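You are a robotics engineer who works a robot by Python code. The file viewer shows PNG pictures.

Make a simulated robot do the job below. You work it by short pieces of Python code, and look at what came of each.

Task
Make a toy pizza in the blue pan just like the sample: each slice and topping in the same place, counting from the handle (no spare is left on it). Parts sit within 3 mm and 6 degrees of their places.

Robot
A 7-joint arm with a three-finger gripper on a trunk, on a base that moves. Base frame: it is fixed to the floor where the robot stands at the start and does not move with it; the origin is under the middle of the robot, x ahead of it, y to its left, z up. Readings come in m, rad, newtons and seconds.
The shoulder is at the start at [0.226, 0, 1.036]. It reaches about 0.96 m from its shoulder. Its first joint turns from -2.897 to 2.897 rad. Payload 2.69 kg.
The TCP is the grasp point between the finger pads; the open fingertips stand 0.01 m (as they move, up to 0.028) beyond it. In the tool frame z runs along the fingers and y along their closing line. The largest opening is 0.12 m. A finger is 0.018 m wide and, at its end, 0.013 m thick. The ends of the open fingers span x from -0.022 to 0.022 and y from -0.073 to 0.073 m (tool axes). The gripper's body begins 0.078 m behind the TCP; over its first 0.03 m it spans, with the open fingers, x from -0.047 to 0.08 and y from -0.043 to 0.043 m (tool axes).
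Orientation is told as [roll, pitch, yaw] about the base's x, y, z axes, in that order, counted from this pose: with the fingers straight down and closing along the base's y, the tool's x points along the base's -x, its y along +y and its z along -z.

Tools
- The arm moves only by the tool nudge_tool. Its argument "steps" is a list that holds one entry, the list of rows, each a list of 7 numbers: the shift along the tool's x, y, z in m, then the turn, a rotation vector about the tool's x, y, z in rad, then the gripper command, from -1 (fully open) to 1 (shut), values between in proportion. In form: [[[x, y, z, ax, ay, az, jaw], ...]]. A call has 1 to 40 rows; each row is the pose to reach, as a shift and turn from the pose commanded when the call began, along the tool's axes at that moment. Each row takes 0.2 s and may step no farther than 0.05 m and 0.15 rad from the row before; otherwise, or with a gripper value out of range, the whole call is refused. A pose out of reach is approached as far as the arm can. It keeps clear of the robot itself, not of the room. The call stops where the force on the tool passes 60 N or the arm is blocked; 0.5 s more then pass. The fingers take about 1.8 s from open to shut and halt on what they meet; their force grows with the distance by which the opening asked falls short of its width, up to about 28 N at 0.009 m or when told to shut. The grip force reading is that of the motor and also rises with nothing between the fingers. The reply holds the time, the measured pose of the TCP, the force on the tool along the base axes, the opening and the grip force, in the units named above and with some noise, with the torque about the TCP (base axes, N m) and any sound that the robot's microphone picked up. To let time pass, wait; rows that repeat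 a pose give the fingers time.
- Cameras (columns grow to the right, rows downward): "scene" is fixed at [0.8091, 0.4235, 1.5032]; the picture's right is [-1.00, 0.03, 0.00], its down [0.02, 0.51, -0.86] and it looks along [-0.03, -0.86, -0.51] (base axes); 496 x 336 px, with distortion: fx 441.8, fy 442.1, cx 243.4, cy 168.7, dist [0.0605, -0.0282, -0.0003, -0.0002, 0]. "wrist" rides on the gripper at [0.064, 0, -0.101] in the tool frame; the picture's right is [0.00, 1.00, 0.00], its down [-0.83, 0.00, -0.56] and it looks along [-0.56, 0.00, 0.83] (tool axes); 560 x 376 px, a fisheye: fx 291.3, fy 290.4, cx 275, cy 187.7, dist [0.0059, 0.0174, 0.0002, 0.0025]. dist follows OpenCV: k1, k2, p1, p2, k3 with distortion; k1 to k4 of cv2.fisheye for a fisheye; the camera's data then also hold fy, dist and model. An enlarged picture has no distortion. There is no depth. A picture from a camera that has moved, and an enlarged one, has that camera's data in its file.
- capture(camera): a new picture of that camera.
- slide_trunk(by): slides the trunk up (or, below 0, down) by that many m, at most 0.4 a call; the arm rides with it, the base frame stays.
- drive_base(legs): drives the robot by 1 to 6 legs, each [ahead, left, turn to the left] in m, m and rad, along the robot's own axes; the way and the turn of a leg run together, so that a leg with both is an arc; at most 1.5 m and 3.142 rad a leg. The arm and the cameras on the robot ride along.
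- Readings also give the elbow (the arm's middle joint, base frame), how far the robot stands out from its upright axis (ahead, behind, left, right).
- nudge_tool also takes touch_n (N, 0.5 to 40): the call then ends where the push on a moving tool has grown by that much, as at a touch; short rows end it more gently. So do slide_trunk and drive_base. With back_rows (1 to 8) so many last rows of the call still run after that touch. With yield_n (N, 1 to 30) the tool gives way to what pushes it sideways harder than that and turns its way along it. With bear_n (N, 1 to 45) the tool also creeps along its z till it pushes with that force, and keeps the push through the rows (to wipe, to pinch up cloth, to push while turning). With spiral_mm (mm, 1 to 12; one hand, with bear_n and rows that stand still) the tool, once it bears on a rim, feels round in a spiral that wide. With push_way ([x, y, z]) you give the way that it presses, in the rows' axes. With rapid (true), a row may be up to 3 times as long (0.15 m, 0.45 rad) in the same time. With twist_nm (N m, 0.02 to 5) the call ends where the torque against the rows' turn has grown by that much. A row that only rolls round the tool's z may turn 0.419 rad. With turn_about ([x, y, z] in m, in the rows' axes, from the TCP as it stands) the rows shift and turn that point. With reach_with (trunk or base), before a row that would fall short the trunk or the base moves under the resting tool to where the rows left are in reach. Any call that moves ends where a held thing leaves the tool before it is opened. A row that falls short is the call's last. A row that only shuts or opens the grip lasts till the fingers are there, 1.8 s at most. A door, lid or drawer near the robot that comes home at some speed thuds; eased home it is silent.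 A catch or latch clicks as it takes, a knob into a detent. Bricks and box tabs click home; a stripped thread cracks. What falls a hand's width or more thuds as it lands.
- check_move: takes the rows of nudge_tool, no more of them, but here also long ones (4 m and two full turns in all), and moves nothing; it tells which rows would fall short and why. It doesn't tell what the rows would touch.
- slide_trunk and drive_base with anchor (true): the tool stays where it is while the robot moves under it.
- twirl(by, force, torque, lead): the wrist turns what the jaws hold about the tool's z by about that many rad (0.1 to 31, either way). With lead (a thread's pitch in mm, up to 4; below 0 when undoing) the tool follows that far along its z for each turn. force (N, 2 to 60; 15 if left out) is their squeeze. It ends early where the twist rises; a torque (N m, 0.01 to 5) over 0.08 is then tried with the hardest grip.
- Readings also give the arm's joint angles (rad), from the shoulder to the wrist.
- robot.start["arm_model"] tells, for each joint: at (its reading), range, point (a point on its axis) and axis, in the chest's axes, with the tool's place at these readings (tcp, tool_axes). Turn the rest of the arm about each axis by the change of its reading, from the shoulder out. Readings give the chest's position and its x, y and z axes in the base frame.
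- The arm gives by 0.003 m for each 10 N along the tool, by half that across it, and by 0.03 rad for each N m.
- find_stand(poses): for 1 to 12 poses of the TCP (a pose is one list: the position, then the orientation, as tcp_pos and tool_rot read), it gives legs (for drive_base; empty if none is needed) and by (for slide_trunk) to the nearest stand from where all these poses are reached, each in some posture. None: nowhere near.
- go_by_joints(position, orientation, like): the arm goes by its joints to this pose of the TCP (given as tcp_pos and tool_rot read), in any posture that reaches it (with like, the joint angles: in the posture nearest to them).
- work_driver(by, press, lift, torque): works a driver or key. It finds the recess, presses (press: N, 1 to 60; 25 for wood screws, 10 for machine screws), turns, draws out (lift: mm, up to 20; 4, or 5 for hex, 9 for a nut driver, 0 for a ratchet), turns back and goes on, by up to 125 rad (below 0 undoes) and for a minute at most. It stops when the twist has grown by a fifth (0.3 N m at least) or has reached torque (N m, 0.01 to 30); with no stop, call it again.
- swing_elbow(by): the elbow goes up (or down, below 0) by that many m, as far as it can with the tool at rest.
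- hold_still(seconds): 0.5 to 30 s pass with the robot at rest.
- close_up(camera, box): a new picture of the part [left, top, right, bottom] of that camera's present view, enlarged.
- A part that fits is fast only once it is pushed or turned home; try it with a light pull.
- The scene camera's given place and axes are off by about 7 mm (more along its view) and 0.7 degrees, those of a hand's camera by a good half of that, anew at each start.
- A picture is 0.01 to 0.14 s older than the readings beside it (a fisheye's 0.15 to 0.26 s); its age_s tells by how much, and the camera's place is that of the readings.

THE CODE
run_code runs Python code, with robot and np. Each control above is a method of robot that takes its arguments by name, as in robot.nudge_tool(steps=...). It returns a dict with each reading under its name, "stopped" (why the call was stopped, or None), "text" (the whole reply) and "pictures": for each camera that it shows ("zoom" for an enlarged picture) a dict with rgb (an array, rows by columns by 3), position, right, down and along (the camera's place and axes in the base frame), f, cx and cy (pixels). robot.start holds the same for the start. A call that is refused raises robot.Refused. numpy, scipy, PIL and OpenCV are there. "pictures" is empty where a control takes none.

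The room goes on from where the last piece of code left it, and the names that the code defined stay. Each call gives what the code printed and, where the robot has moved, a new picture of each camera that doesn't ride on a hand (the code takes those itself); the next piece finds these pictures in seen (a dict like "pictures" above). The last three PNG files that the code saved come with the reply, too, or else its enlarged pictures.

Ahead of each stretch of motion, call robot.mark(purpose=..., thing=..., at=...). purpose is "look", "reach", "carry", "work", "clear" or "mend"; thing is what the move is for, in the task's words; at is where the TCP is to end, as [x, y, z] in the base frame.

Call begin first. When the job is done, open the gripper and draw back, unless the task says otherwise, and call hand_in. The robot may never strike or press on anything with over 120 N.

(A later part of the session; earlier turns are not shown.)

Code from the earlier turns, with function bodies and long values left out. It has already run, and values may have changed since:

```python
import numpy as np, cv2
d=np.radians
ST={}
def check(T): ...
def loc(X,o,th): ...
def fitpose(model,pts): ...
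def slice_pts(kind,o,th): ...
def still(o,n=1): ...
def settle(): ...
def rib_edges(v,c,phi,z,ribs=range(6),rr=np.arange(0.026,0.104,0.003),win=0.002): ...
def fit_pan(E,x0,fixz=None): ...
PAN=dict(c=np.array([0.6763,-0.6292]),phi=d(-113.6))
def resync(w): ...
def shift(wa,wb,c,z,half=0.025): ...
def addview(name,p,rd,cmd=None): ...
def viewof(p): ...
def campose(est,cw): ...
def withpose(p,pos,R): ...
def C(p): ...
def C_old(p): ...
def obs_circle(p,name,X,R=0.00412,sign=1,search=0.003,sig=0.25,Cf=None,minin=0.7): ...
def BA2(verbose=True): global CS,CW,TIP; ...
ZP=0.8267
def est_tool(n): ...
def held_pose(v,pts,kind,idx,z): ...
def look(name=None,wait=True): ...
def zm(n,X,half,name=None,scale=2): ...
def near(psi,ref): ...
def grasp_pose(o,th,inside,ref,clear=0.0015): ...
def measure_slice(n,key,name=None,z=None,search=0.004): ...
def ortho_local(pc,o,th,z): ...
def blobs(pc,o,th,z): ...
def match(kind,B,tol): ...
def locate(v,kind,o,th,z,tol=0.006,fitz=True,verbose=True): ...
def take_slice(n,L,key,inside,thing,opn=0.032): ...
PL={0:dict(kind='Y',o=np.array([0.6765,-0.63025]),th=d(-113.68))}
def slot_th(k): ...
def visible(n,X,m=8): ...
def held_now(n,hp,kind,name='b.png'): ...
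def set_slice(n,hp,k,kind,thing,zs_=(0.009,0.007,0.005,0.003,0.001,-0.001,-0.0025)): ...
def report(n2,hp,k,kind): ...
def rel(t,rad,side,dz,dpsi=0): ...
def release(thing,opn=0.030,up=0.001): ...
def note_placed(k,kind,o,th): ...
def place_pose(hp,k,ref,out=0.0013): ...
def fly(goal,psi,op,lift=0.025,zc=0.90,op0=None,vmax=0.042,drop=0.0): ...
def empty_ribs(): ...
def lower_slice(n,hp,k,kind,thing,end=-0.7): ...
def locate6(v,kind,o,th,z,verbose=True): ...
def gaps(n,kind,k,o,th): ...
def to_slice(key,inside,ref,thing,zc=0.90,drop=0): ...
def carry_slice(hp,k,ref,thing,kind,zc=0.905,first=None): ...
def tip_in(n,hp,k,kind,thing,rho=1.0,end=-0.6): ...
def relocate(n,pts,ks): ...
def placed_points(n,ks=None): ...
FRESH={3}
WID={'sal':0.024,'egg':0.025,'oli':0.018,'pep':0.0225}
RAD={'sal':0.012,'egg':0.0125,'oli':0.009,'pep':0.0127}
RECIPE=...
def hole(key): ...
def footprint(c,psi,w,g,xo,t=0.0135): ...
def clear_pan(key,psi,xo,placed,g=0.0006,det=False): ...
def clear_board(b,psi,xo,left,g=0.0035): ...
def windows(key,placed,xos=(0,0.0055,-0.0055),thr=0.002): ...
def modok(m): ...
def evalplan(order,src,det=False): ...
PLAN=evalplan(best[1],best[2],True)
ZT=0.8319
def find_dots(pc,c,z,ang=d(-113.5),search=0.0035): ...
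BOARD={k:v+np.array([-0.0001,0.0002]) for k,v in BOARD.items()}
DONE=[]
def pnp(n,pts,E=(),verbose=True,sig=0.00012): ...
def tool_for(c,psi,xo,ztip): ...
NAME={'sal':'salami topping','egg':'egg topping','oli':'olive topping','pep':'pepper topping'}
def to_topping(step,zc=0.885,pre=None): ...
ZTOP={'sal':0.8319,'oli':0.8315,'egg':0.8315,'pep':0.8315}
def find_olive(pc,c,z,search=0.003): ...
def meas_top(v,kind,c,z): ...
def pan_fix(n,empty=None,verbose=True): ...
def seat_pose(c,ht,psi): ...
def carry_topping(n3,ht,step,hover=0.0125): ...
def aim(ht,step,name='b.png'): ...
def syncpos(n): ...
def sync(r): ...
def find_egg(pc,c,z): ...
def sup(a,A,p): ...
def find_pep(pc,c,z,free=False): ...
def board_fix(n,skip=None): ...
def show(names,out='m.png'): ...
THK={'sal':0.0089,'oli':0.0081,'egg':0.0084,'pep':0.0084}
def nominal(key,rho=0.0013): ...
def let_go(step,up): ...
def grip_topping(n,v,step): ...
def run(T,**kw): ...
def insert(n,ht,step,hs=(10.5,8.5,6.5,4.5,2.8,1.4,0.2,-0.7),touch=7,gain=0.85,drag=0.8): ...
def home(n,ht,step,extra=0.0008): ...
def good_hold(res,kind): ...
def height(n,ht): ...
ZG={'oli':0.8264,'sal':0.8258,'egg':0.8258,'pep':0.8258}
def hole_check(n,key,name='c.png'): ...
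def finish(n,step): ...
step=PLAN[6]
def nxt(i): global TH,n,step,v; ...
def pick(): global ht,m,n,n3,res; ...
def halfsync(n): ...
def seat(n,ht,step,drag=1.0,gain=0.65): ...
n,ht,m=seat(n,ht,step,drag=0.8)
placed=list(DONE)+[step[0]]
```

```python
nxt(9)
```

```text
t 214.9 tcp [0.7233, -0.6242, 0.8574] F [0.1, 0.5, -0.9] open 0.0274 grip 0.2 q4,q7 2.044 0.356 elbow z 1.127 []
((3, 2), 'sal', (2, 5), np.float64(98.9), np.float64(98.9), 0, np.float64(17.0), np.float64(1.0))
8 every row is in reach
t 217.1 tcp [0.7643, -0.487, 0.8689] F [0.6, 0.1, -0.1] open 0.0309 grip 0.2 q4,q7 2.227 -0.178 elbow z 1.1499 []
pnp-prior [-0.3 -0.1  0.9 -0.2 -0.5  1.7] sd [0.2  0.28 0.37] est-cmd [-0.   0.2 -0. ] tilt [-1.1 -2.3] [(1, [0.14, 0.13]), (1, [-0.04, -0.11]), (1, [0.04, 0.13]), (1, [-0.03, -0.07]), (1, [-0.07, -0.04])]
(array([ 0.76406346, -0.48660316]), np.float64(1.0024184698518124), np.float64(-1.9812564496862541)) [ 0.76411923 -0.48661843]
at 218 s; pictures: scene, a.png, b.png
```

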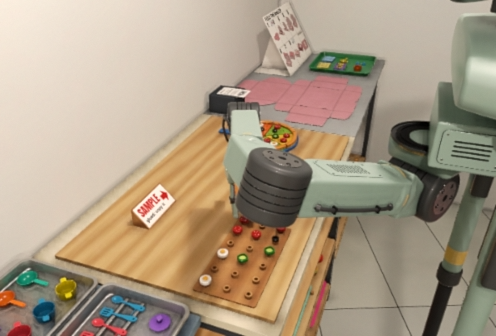

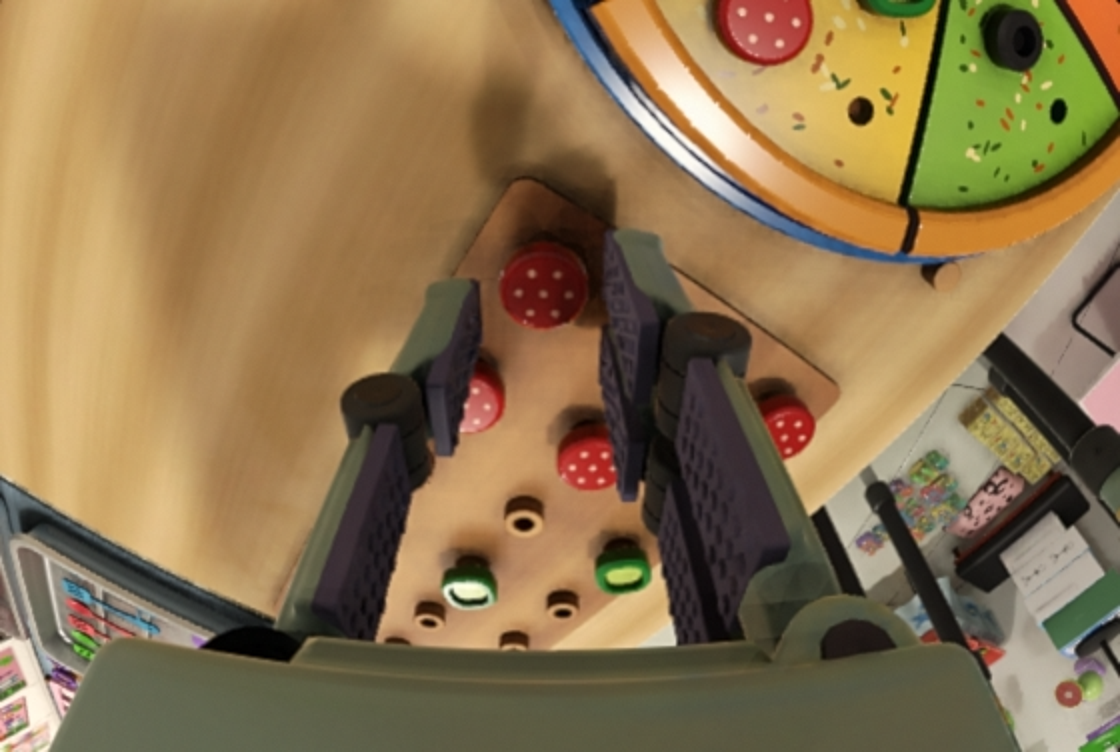

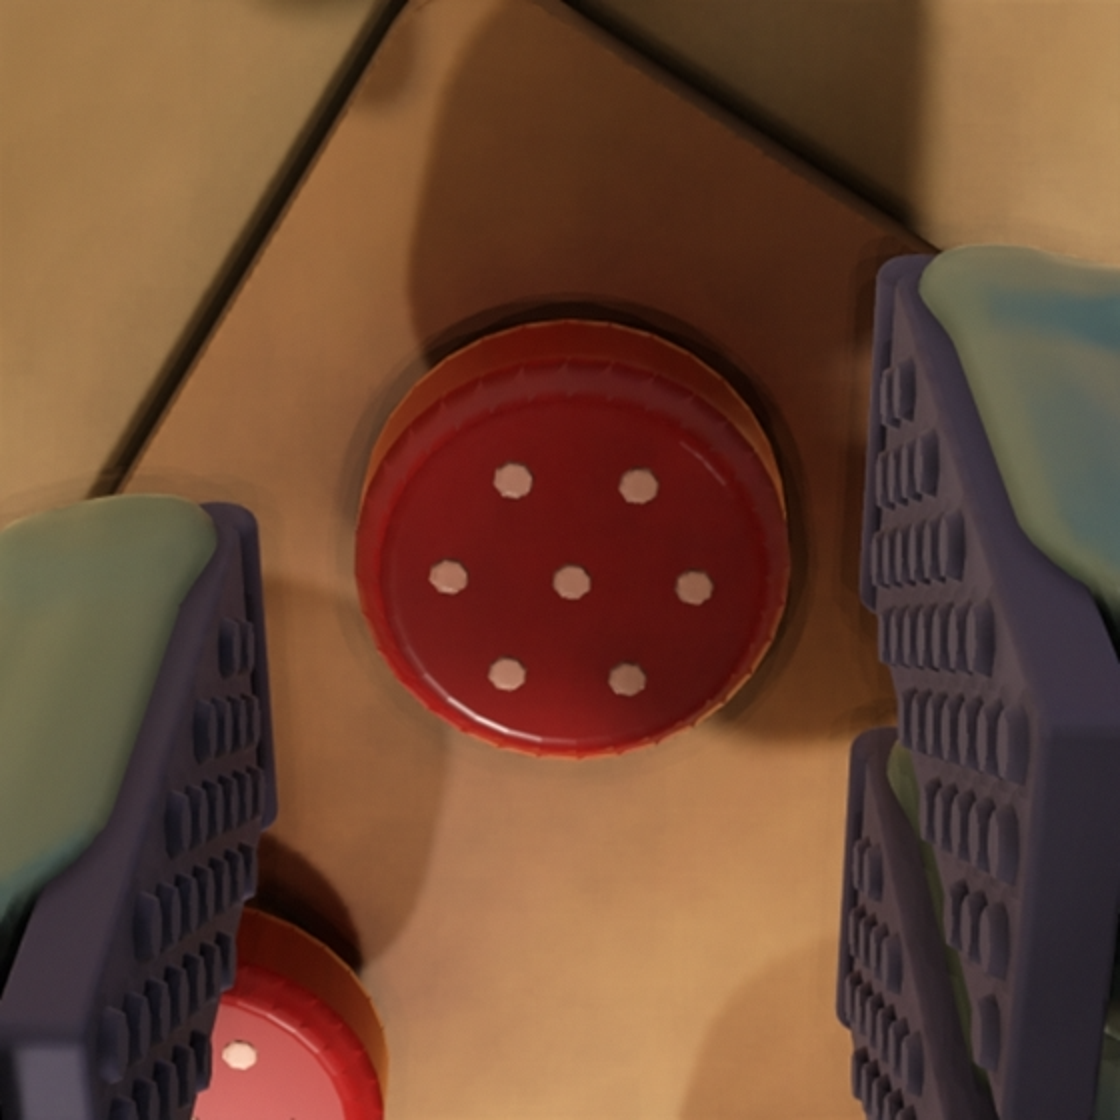

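```python
def good_hold(res,kind):
    if not res: return False
    r=ST['r'];ht=res[1]
    ok=r['finger_force']>10 and abs(r['opening']-WID[kind])<0.002 and abs(ht[1])<0.0015 and 0.018<ht[2]<0.025
    print('hold ok' if ok else 'HOLD DOUBTFUL');return ok
ZG['sal']=0.8278
pick()
ZG['sal']=0.8260
```

```text
seen [-0.06  0.02] scale 1.0024 -113.5
t 218.9 tcp [0.765, -0.4883, 0.8548] F [0.5, 0.1, 0.9] open 0.0309 grip 0.1 q4,q7 2.231 -0.187 elbow z 1.1487 []
t 220.1 tcp [0.765, -0.4882, 0.8547] F [0.1, -0.4, 1.1] open 0.0229 grip 16.5 q4,q7 2.231 -0.187 elbow z 1.1487 ['mean force: [0.07, 0.24, -0.05]']
pnp-prior [-0.7  0.3  0.6 -0.4 -0.1  0.7] sd [0.25 0.39 0.41] est-cmd [ 0.3 -0.4 -0.3] tilt [-0.8 -1.9] [(1, [-0.02, -0.14]), (1, [0.08, 0.24]), (1, [-0.01, 0.01])]
held mm [-0.42  0.34 23.34] scale 1.0025 z by scale 0.32
hold ok
10 every row is in reach
t 222.6 tcp [0.688, -0.553, 0.8722] F [0.6, 0.1, -0.1] open 0.0229 grip 16.6 q4,q7 2.285 -0.48 elbow z 1.1533 []
slot 4 updated by 0.34 radial,side [0.14 0.2 ]
slots seen [4, 1, 2] pnp-prior [-1.4 -0.4  0.6 -1.  -0.6 -1. ] sd [0.08 0.09 0.13] est-cmd [-0.3  0.2  1.4] tilt [-1.5 -3.3] [(16, [0.03, -0.03]), (17, [-0.03, 0.03])]
slip [ 0.07 -0.01 -0.  ] scale 1.0015 | hole seen [1.31 1.37] 4.2 0.38 | off mm [-0.29  0.24] height 13.39 F [-0.2, 0.2, 0.2]
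at 223 s; pictures: scene, c.png, a.png, b.png
```

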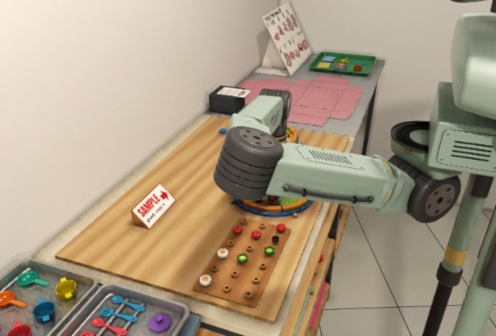

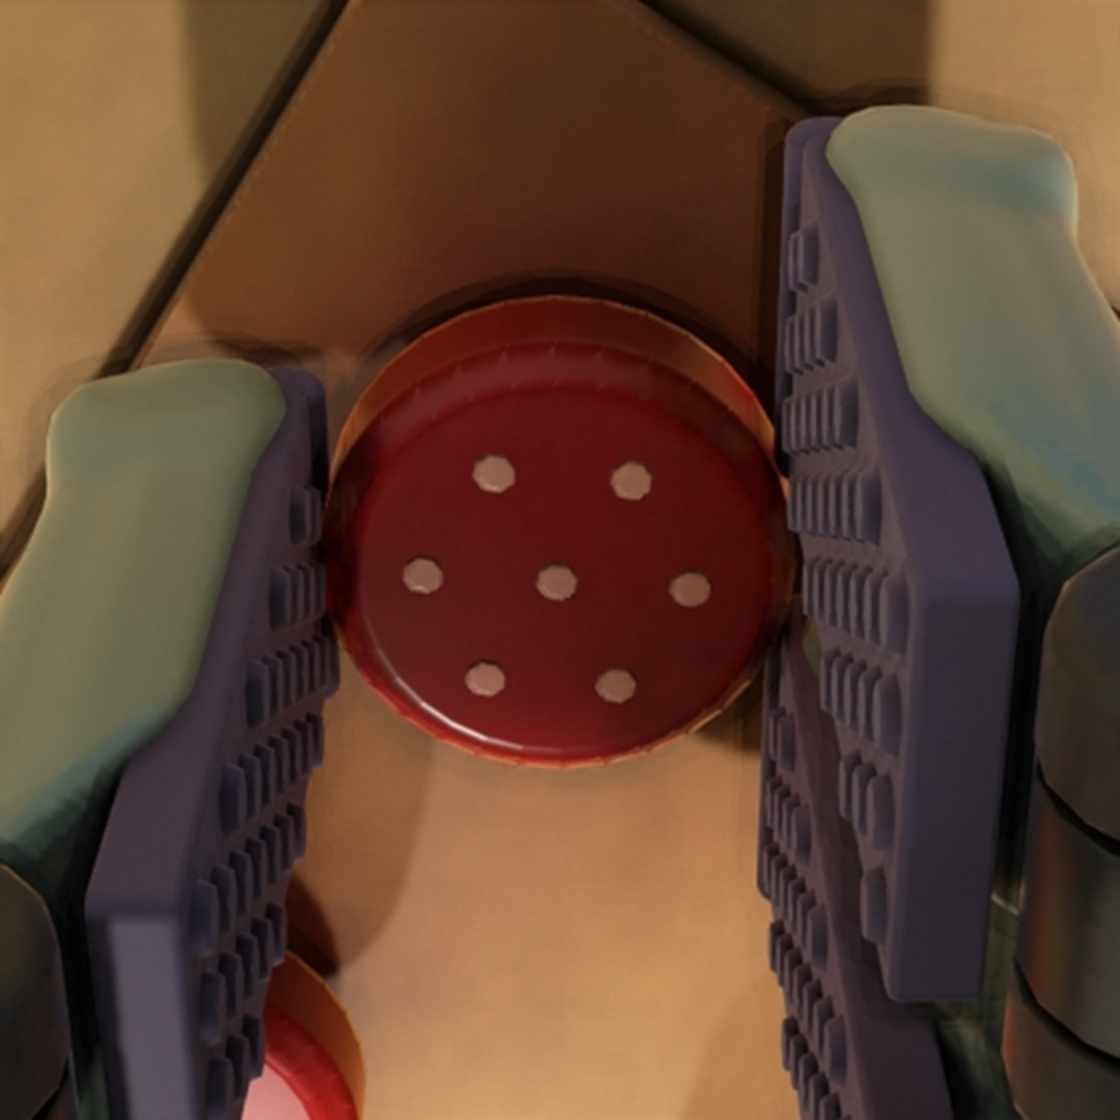

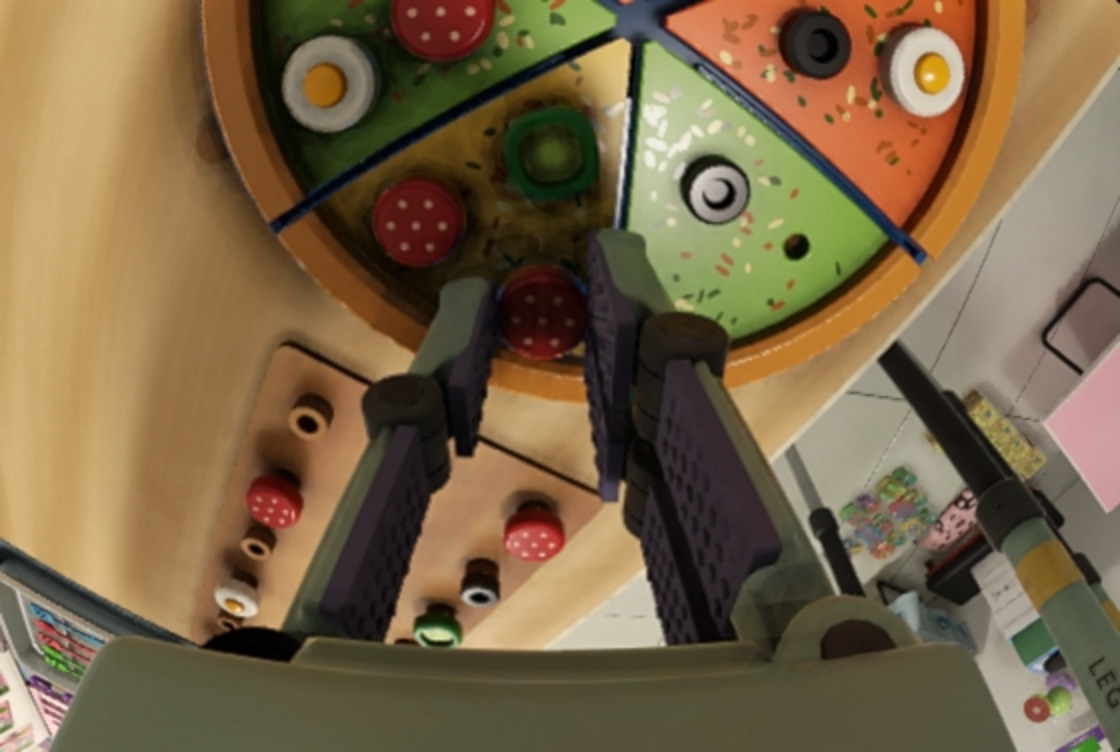

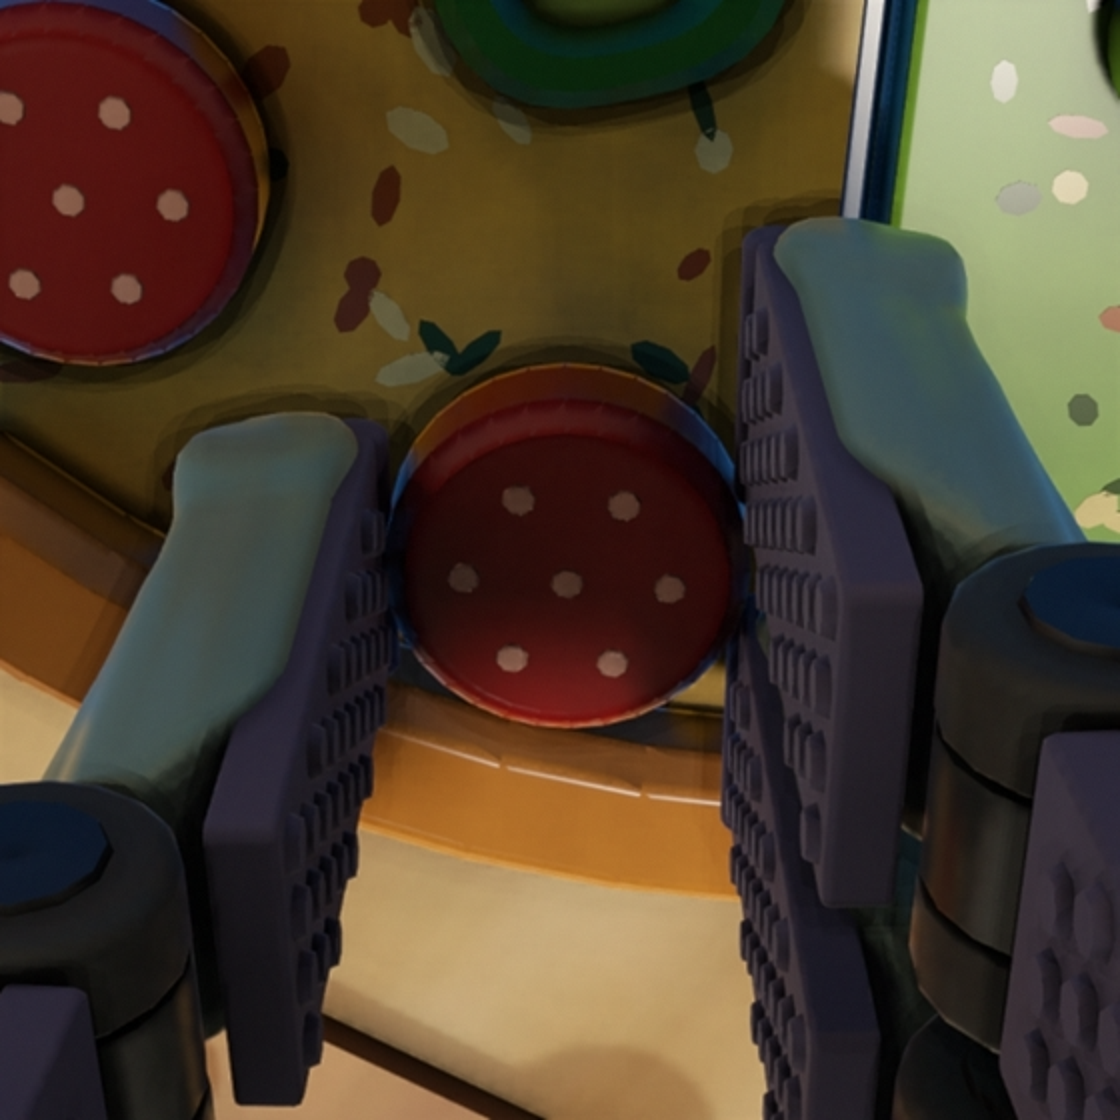

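```python
def top_check(n,key,name='c.png'):
    kind=RECIPE[key];c=hole(key);z=ZP+THK[kind];v_=zm(n,np.r_[c,z],55,name);m_=meas_top(v_,kind,c,z)
    print(key,kind,None if m_ is None else (((m_[0]-c)*1e3).round(2),round(m_[1],4),m_[2] and round(np.degrees(m_[2]),1)));return m_
top_check(n,(3,1));top_check(n,(3,0));top_check(n,(4,1));hole_check(n,(2,1))
print(FRESH, [(k,(loc(PL[k]['o'],PAN['c'],slot_th(k))*1e3).round(2),round(np.degrees(near(PL[k]['th'],slot_th(k))-slot_th(k)),2)) for k in range(6)])
```

```text
(3, 1) sal (array([ 0.59, -0.2 ]), np.float64(0.9993), np.float64(-113.9))
(3, 0) pep (array([-0.08,  0.45]), np.float64(1.0146), np.float64(21.2))
(4, 1) egg None
(2, 1) seen-model [-0.13  0.02] r 4.17 inl 0.97
{0} [(0, array([1.68, 1.2 ]), np.float64(-0.55)), (1, array([2.22, 0.65]), np.float64(0.04)), (2, array([0.41, 0.14]), np.float64(0.25)), (3, array([0.51, 0.55]), np.float64(-0.31)), (4, array([0.14, 0.2 ]), np.float64(-0.35)), (5, array([ 0.52, -0.38]), np.float64(-0.07))]
at 223 s; pictures: c.png
```

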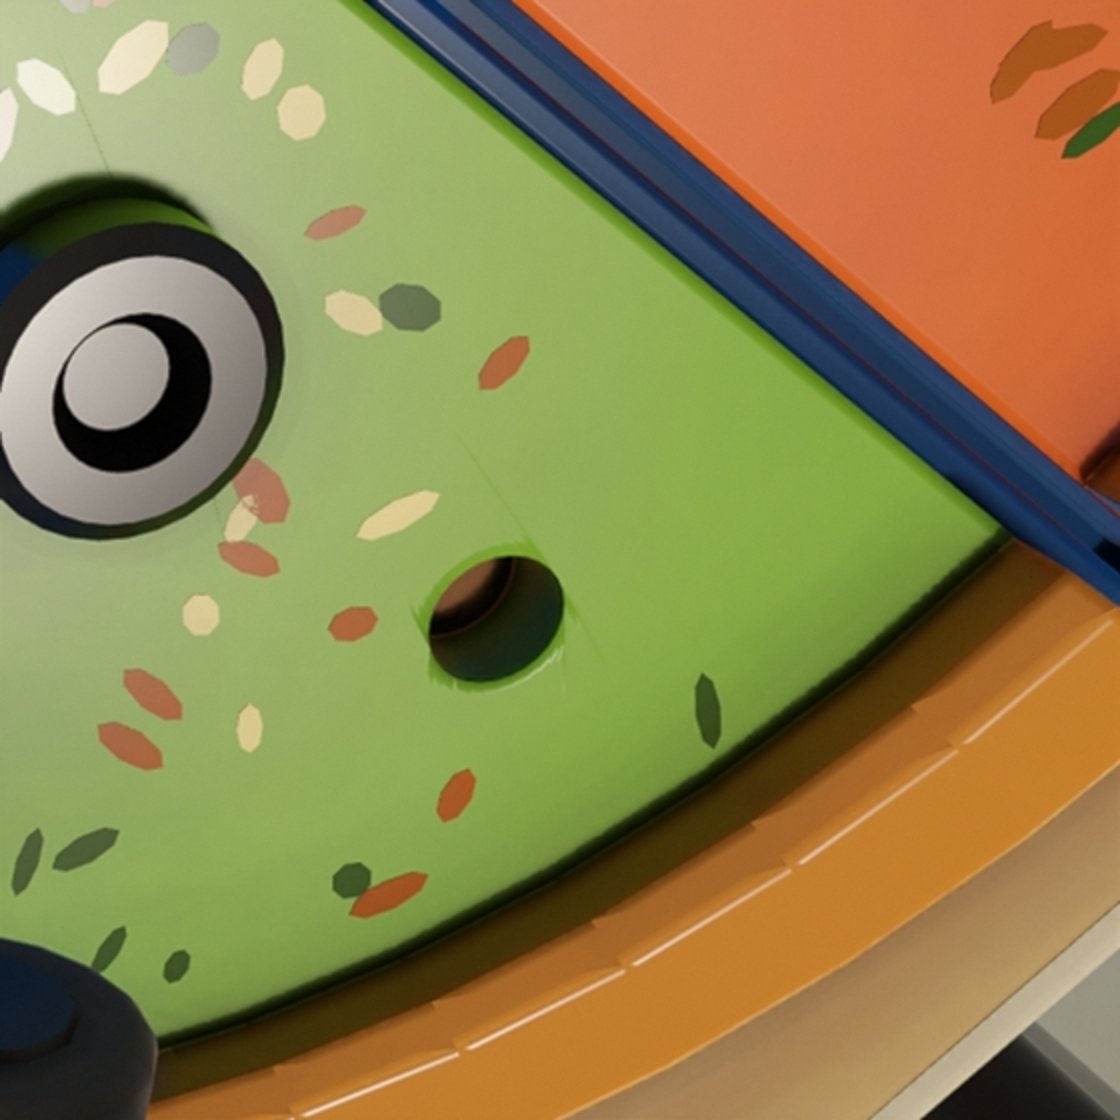

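```python
n,ht,m=seat(n,ht,step,drag=0.0);print(np.degrees(m[2]))
```

```text
t 225.4 tcp [0.689, -0.5552, 0.8586] F [0.4, -0.5, 3.3] open 0.0229 grip 17.0 q4,q7 2.286 -0.489 elbow z 1.1443 []
drag [0. 0.]
slots seen [4, 1, 2] pnp-prior [-1.  -0.4  0.5  0.2 -0.5 -1.1] sd [0.05 0.04 0.07] est-cmd [-0.1 -0.7  0.3] tilt [-1.8 -2.4] [(10, [0.0, -0.0]), (16, [0.04, -0.03]), (16, [-0.03, 0.03])]
slip [-0.01  0.    0.  ] scale 1.0008 | hole seen [ 1.03 -0.68] 4.23 0.44 | off mm [-0.16 -0.6 ] height -0.31 F [-0.8, 0.2, 3.1]
stopped: None
-114.23461729610314
at 226 s; pictures: scene, a.png, b.png
```

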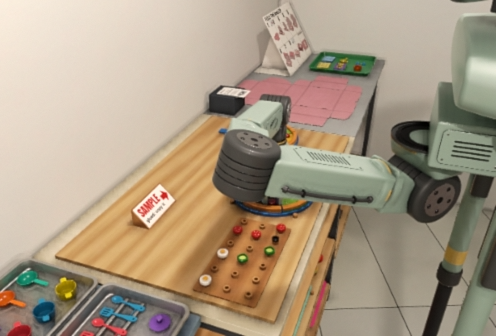

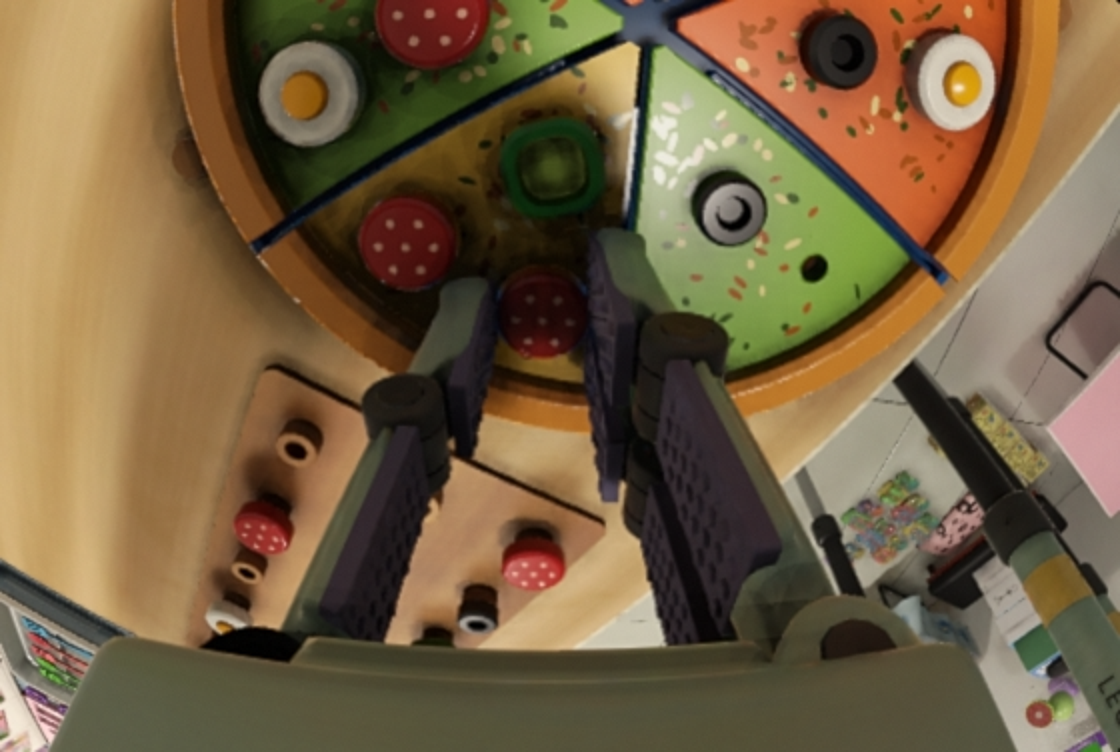

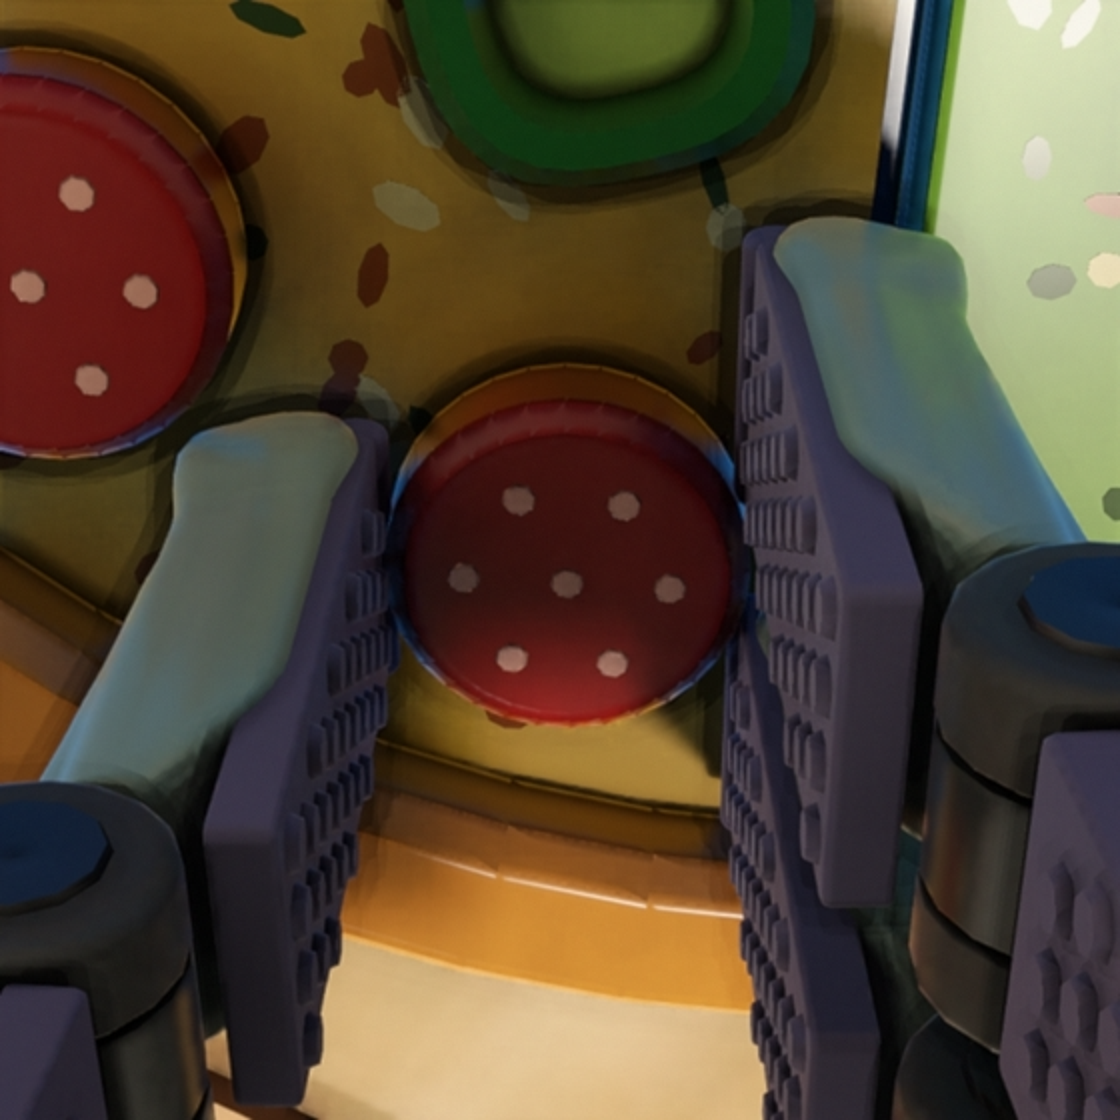

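```python
def to_topping(step,zc=0.885,pre=None):
    key,kind,b,p1,p2,xo=step[:6];psi=d(p1)
    G=tool_for(BOARD[b],psi,xo,0.8250);p0=ST['p'].copy()
    if pre:
        T0=np.array([[*(p0+[0,0,z]),ST['psi'],ST['open']] for z in pre]);ST['p']=T0[-1,:3].copy()
        T=np.vstack([T0,fly(G+[0,0,0.017],psi,WID[kind]+0.007,lift=0.012,zc=zc)]);ST['p']=p0
    else: T=fly(G+[0,0,0.017],psi,WID[kind]+0.007,lift=0.02,zc=zc)
    c=check(T);print(len(T),c);assert 'every row' in c
    robot.mark(purpose='reach',thing=NAME[kind],at=list(map(float,G)))
    run(T);n,w=look('a.png');board_fix(n);v=zm(n,np.r_[BOARD[b],ZT],55,'b.png')
    return n,v
finish(n,step)
nn,w=look('c.png',wait=False)
step=PLAN[10];TH=THK[step[1]];print(step)
n,v=to_topping(step,pre=(0.008,))
m=meas_top(v,step[1],BOARD[step[2]],ZTOP[step[1]]);print(m,BOARD[step[2]])
```

```text
t 226.5 tcp [0.6889, -0.5551, 0.8586] F [-1.4, -1.1, 0.8] open 0.0266 grip 0.1 q4,q7 2.288 -0.489 elbow z 1.1438 []
((5, 1), 'pep', (1, 2), np.float64(111.4), np.float64(111.4), 0.0055, np.float64(18.6), np.float64(4.5))
8 every row is in reach
t 228.6 tcp [0.7707, -0.3389, 0.8693] F [0.3, 0.4, -0.4] open 0.0317 grip 0.1 q4,q7 2.356 -0.082 elbow z 1.1174 []
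pnp-prior [-0.2 -0.1  0.2  0.2 -0.9  2.9] sd [0.13 0.13 0.15] est-cmd [-0.9 -0.3 -0.2] tilt [-4.2  0.9] [(1, [0.04, 0.07]), (1, [0.04, 0.05]), (1, [-0.18, -0.11]), (1, [0.02, -0.04]), (1, [0.1, 0.04]), (1, [-0.02, -0.04]), (1, [0.01, 0.07])]
(array([ 0.77389901, -0.34352535]), np.float64(1.0148386245395828), np.float64(0.38103949165065837)) [ 0.77393147 -0.34367536]
at 229 s; pictures: scene, c.png, a.png, b.png
```

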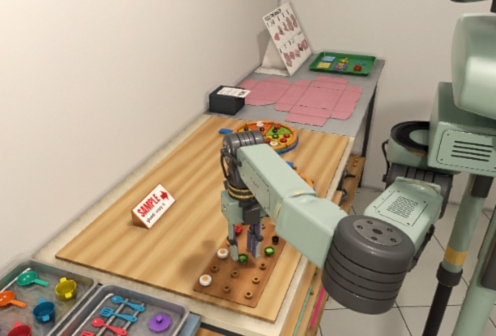

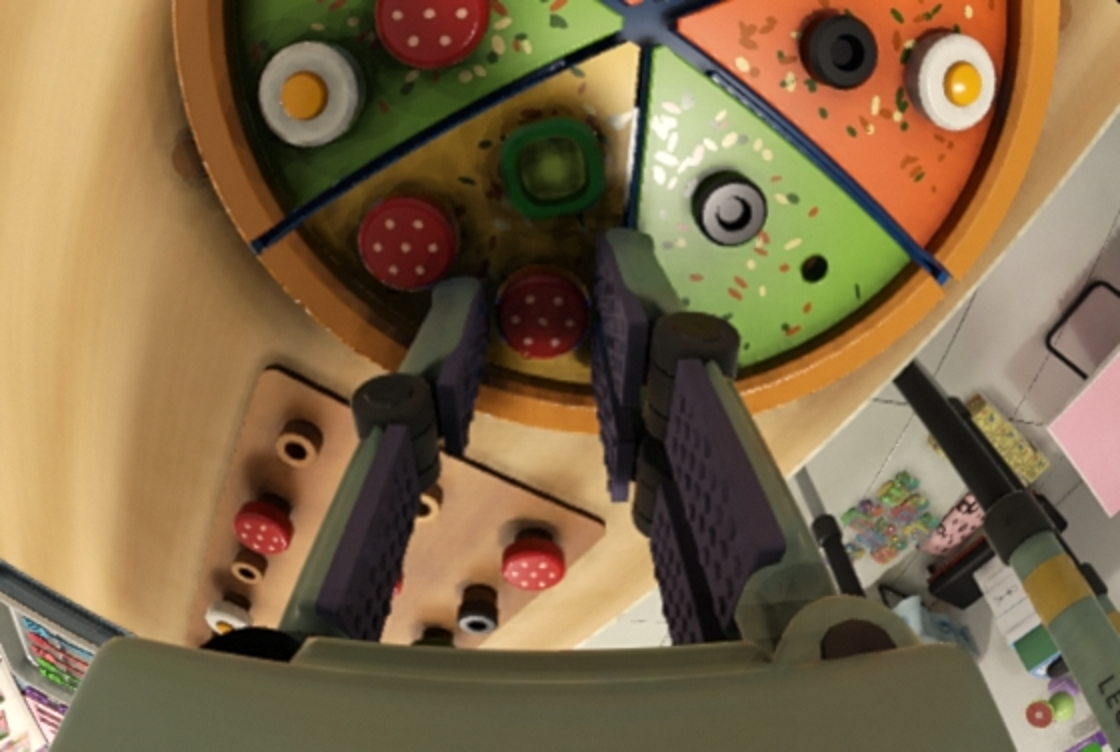

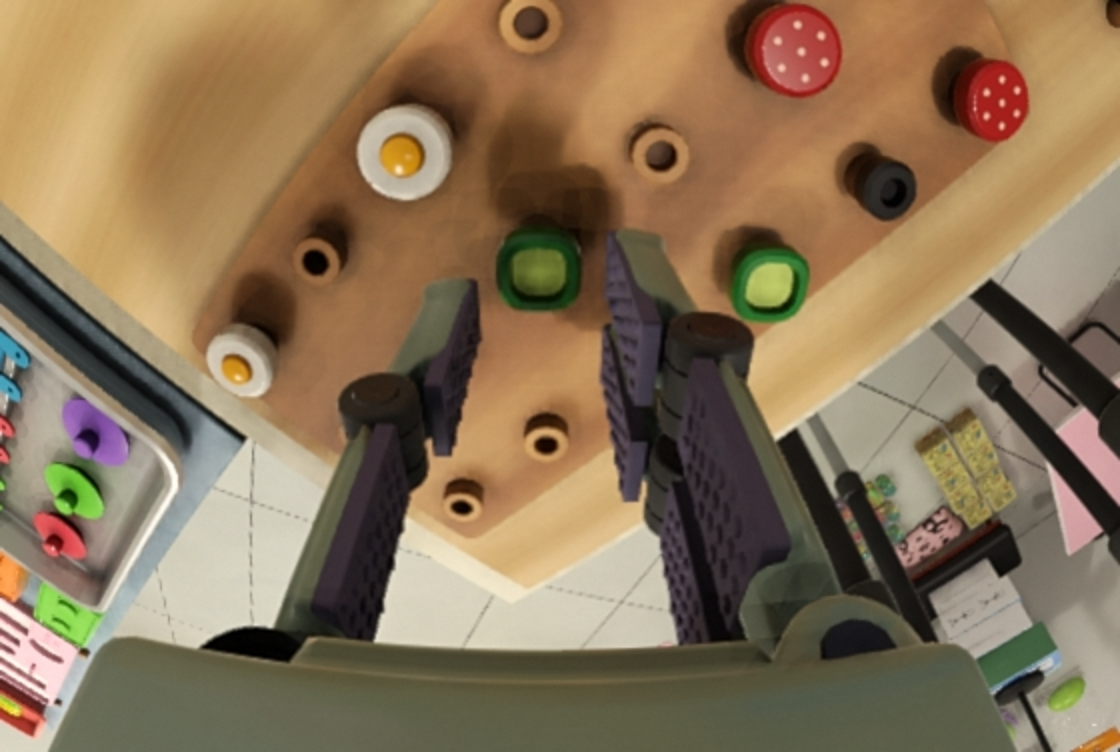

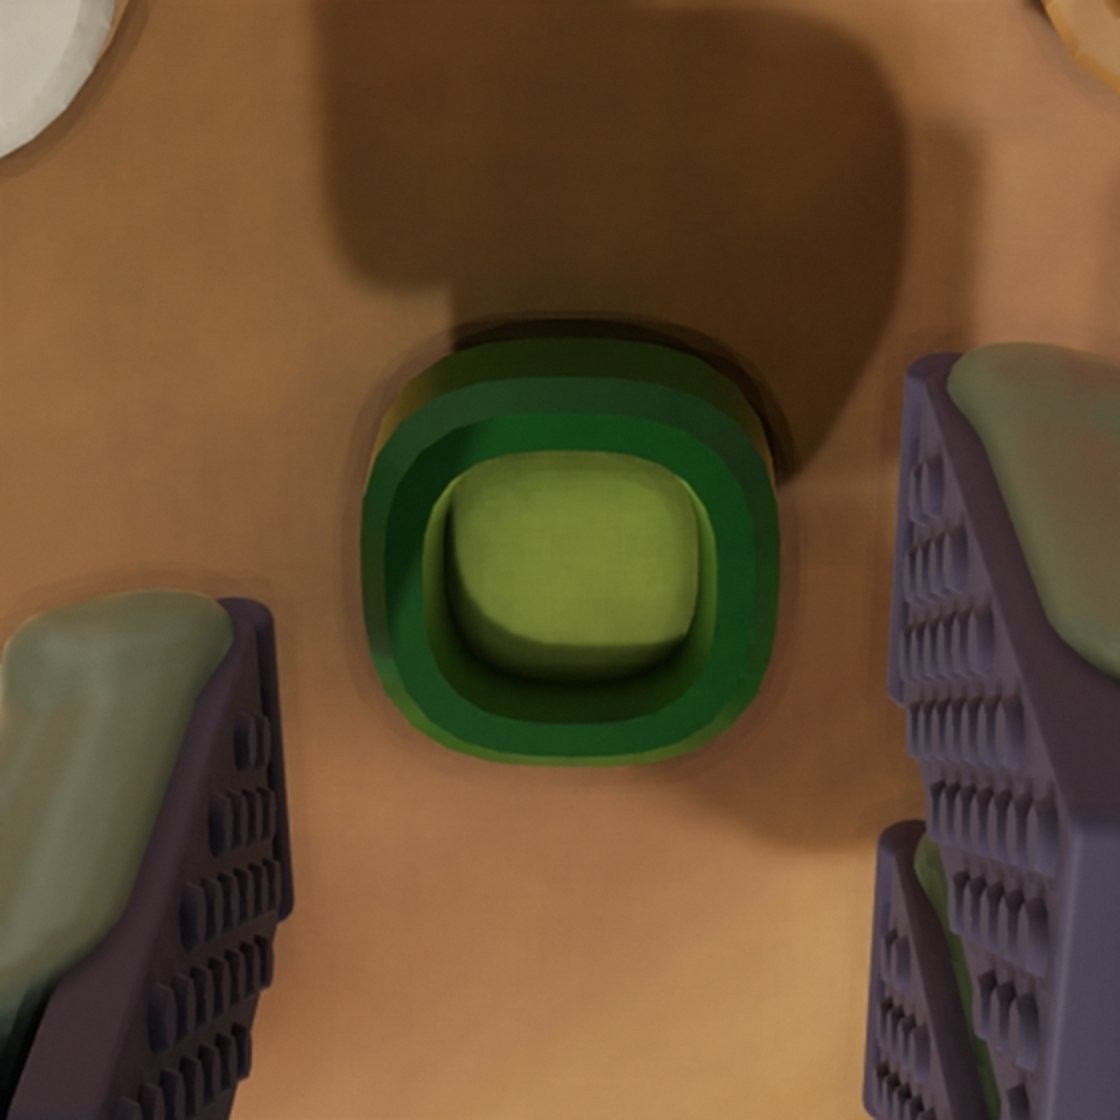

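```python
ZG['pep']=ZG['egg']=0.8262
pick();print(np.degrees(m[2]))
```

```text
seen [-0.03  0.15] scale 1.0148 21.8
t 230.5 tcp [0.7725, -0.3374, 0.854] F [-0.4, -0.3, 0.8] open 0.0317 grip 0.1 q4,q7 2.363 -0.084 elbow z 1.1089 []
t 231.7 tcp [0.7723, -0.3375, 0.8541] F [0.4, -0.1, 0.3] open 0.0244 grip 16.9 q4,q7 2.363 -0.084 elbow z 1.1089 ['mean force: [-0.23, -0.32, -0.15]']
pnp-prior [-0.1 -1.1  0.2 -0.6 -1.1  2.9] sd [0.12 0.12 0.14] est-cmd [ 0.3  1.  -0.2] tilt [-2.5  0.7] [(1, [0.04, 0.1]), (1, [0.05, 0.06]), (1, [-0.21, -0.14]), (1, [-0.02, -0.03]), (1, [0.14, 0.02]), (1, [0.06, -0.07]), (1, [-0.02, 0.08])]
held mm [ 6.22  0.   22.18] scale 1.0146 z by scale 1.83
hold ok
16 every row is in reach
t 235.4 tcp [0.7194, -0.6859, 0.8681] F [0.4, 0.4, 0.3] open 0.0244 grip 16.5 q4,q7 1.878 -0.649 elbow z 1.1468 []
no match
slots seen [4, 2] pnp-prior [-1.8 -0.5  0.1  1.  -1.4 -0.5] sd [0.09 0.12 0.18] est-cmd [-0.5 -0.7 -1.3] tilt [-1.9  0.6] [(8, [0.0, -0.03]), (20, [-0.0, 0.01])]
slip [ 0.06 -0.04  0.  ] scale 1.0129 | hole seen [-1.11  0.19] 3.64 0.39 | off mm [-0.35 -0.76] height 10.67 F [0.1, 0.3, 0.5]
21.2357499246396
at 236 s; pictures: scene, c.png, a.png, b.png
```

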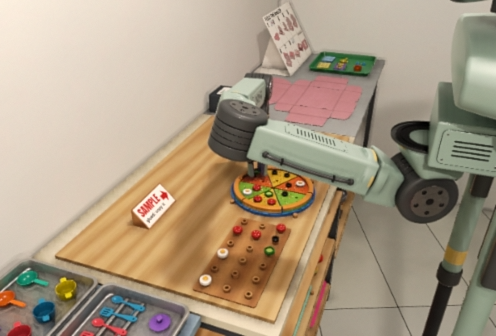

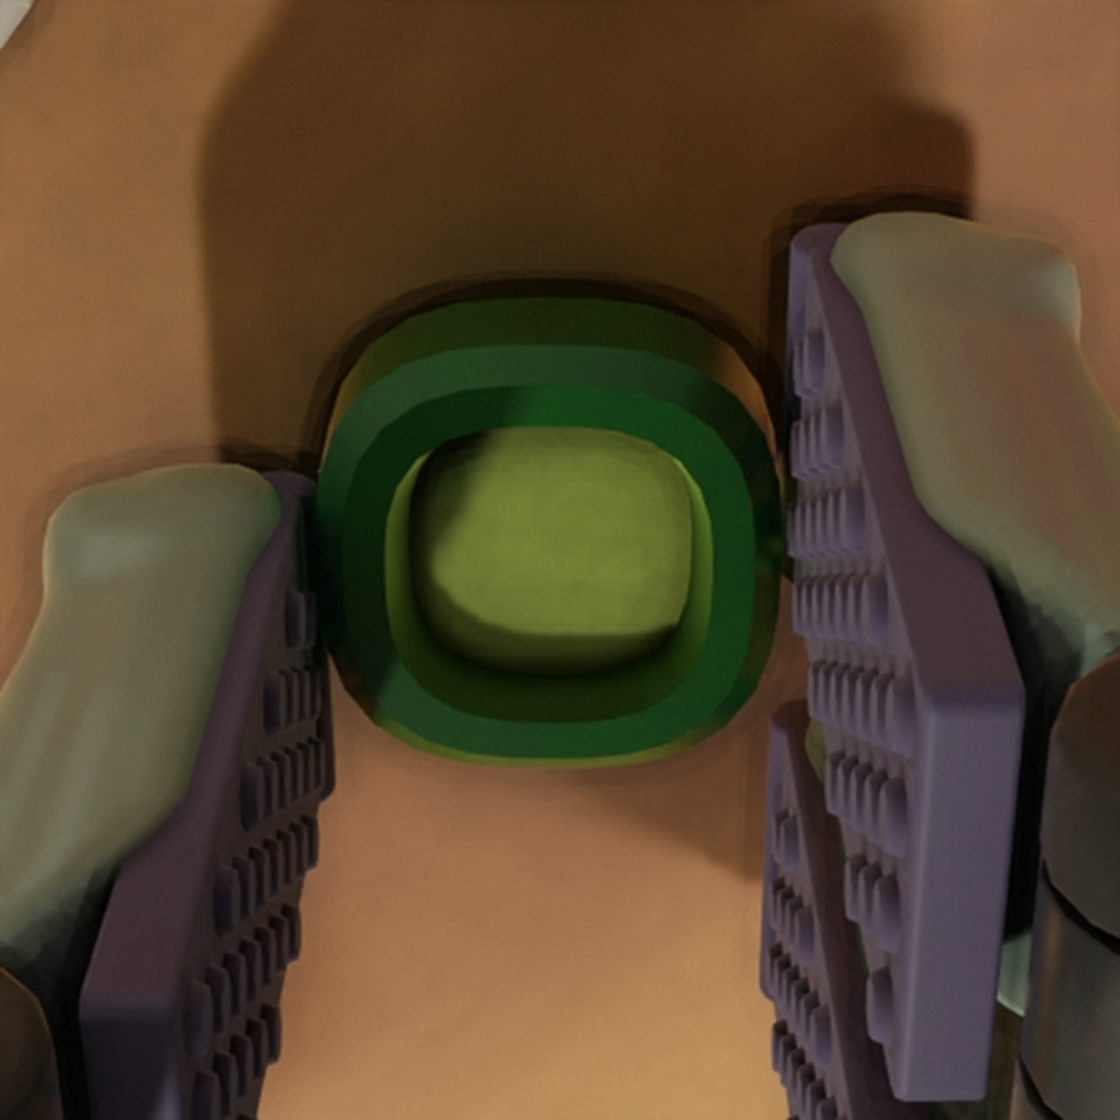

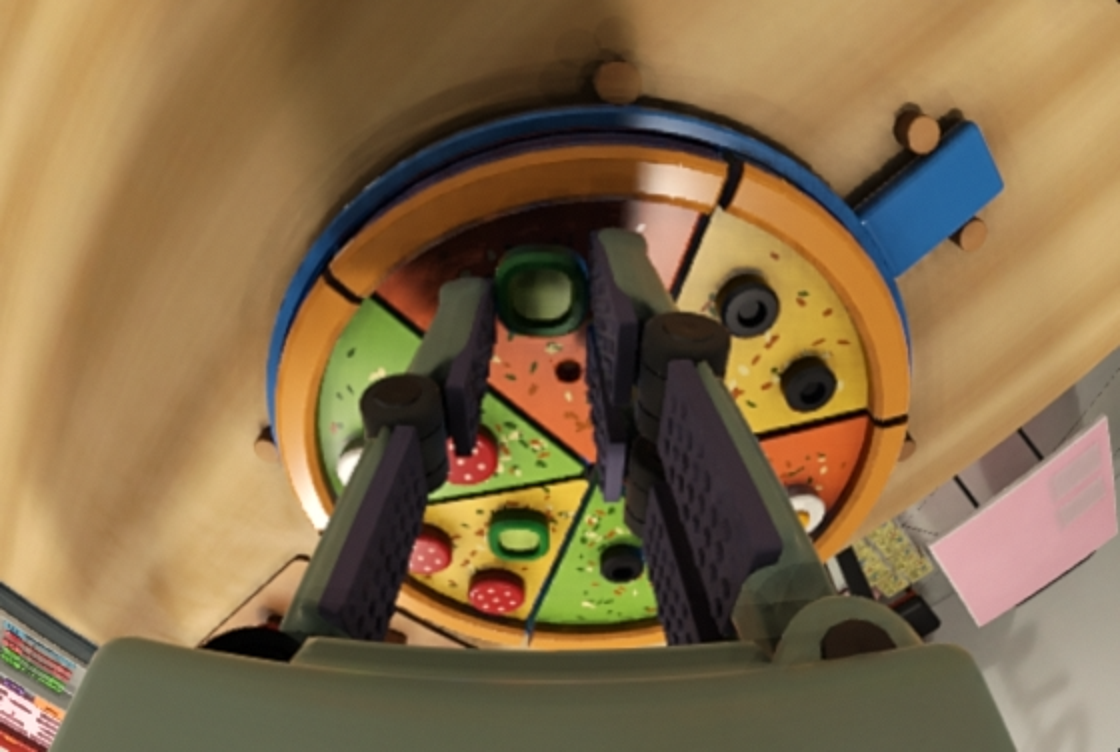

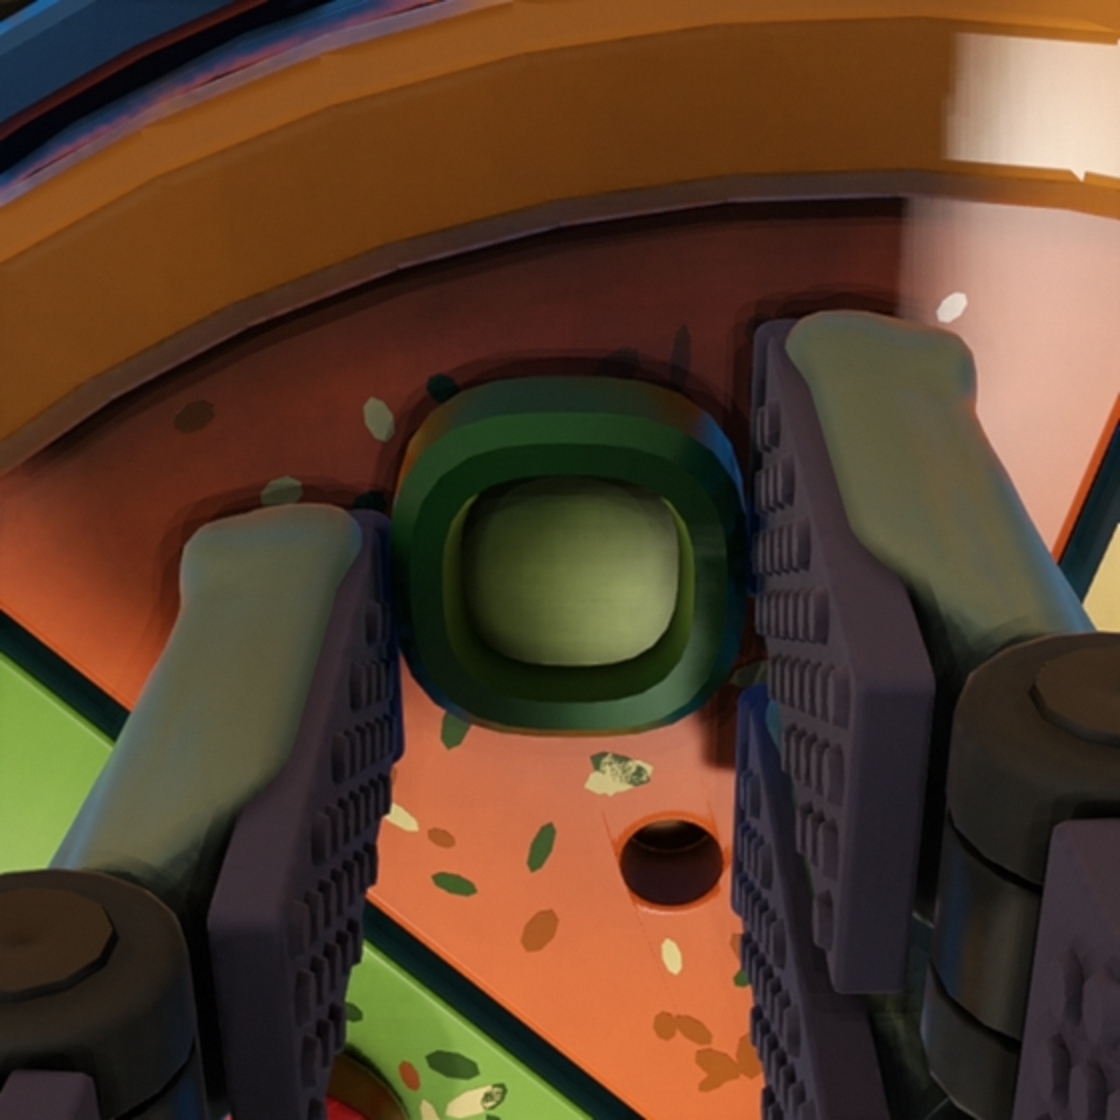

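```python
dv=hole_check(n,(5,0));print((nominal(step[0])-hole(step[0]))*1e3)
if np.linalg.norm(dv)<0.0005:
    n,ht,m=seat(n,ht,step,drag=0.8);print(np.degrees(m[2]))
```

```text
(5, 0) seen-model [0.14 0.08] r 4.17 inl 0.92
[ 0.84521846 -0.34655118]
t 237.8 tcp [0.7216, -0.6839, 0.8562] F [-0.1, 1.6, 3.1] open 0.0244 grip 16.5 q4,q7 1.883 -0.651 elbow z 1.1411 []
drag [ 0.68 -0.28]
no match
no match
slot 0 updated by 0.16 radial,side [1.73 1.17]
slots seen [0, 4, 2] pnp-prior [-2.6 -1.1  0.2  0.4 -0.5 -0.2] sd [0.08 0.13 0.17] est-cmd [0.3 0.6 1.3] tilt [-3.6  0.9] [(7, [0.02, -0.02]), (20, [-0.0, 0.0])]
slip [ 0.    0.01 -0.  ] scale 1.0126 | hole seen [ 0.46 -1.21] 3.86 0.4 | off mm [0.92 0.01] height -0.43 F [-0.2, 0.4, 3.2]
stopped: None
21.244484581231507
at 238 s; pictures: scene, c.png, a.png, b.png
```

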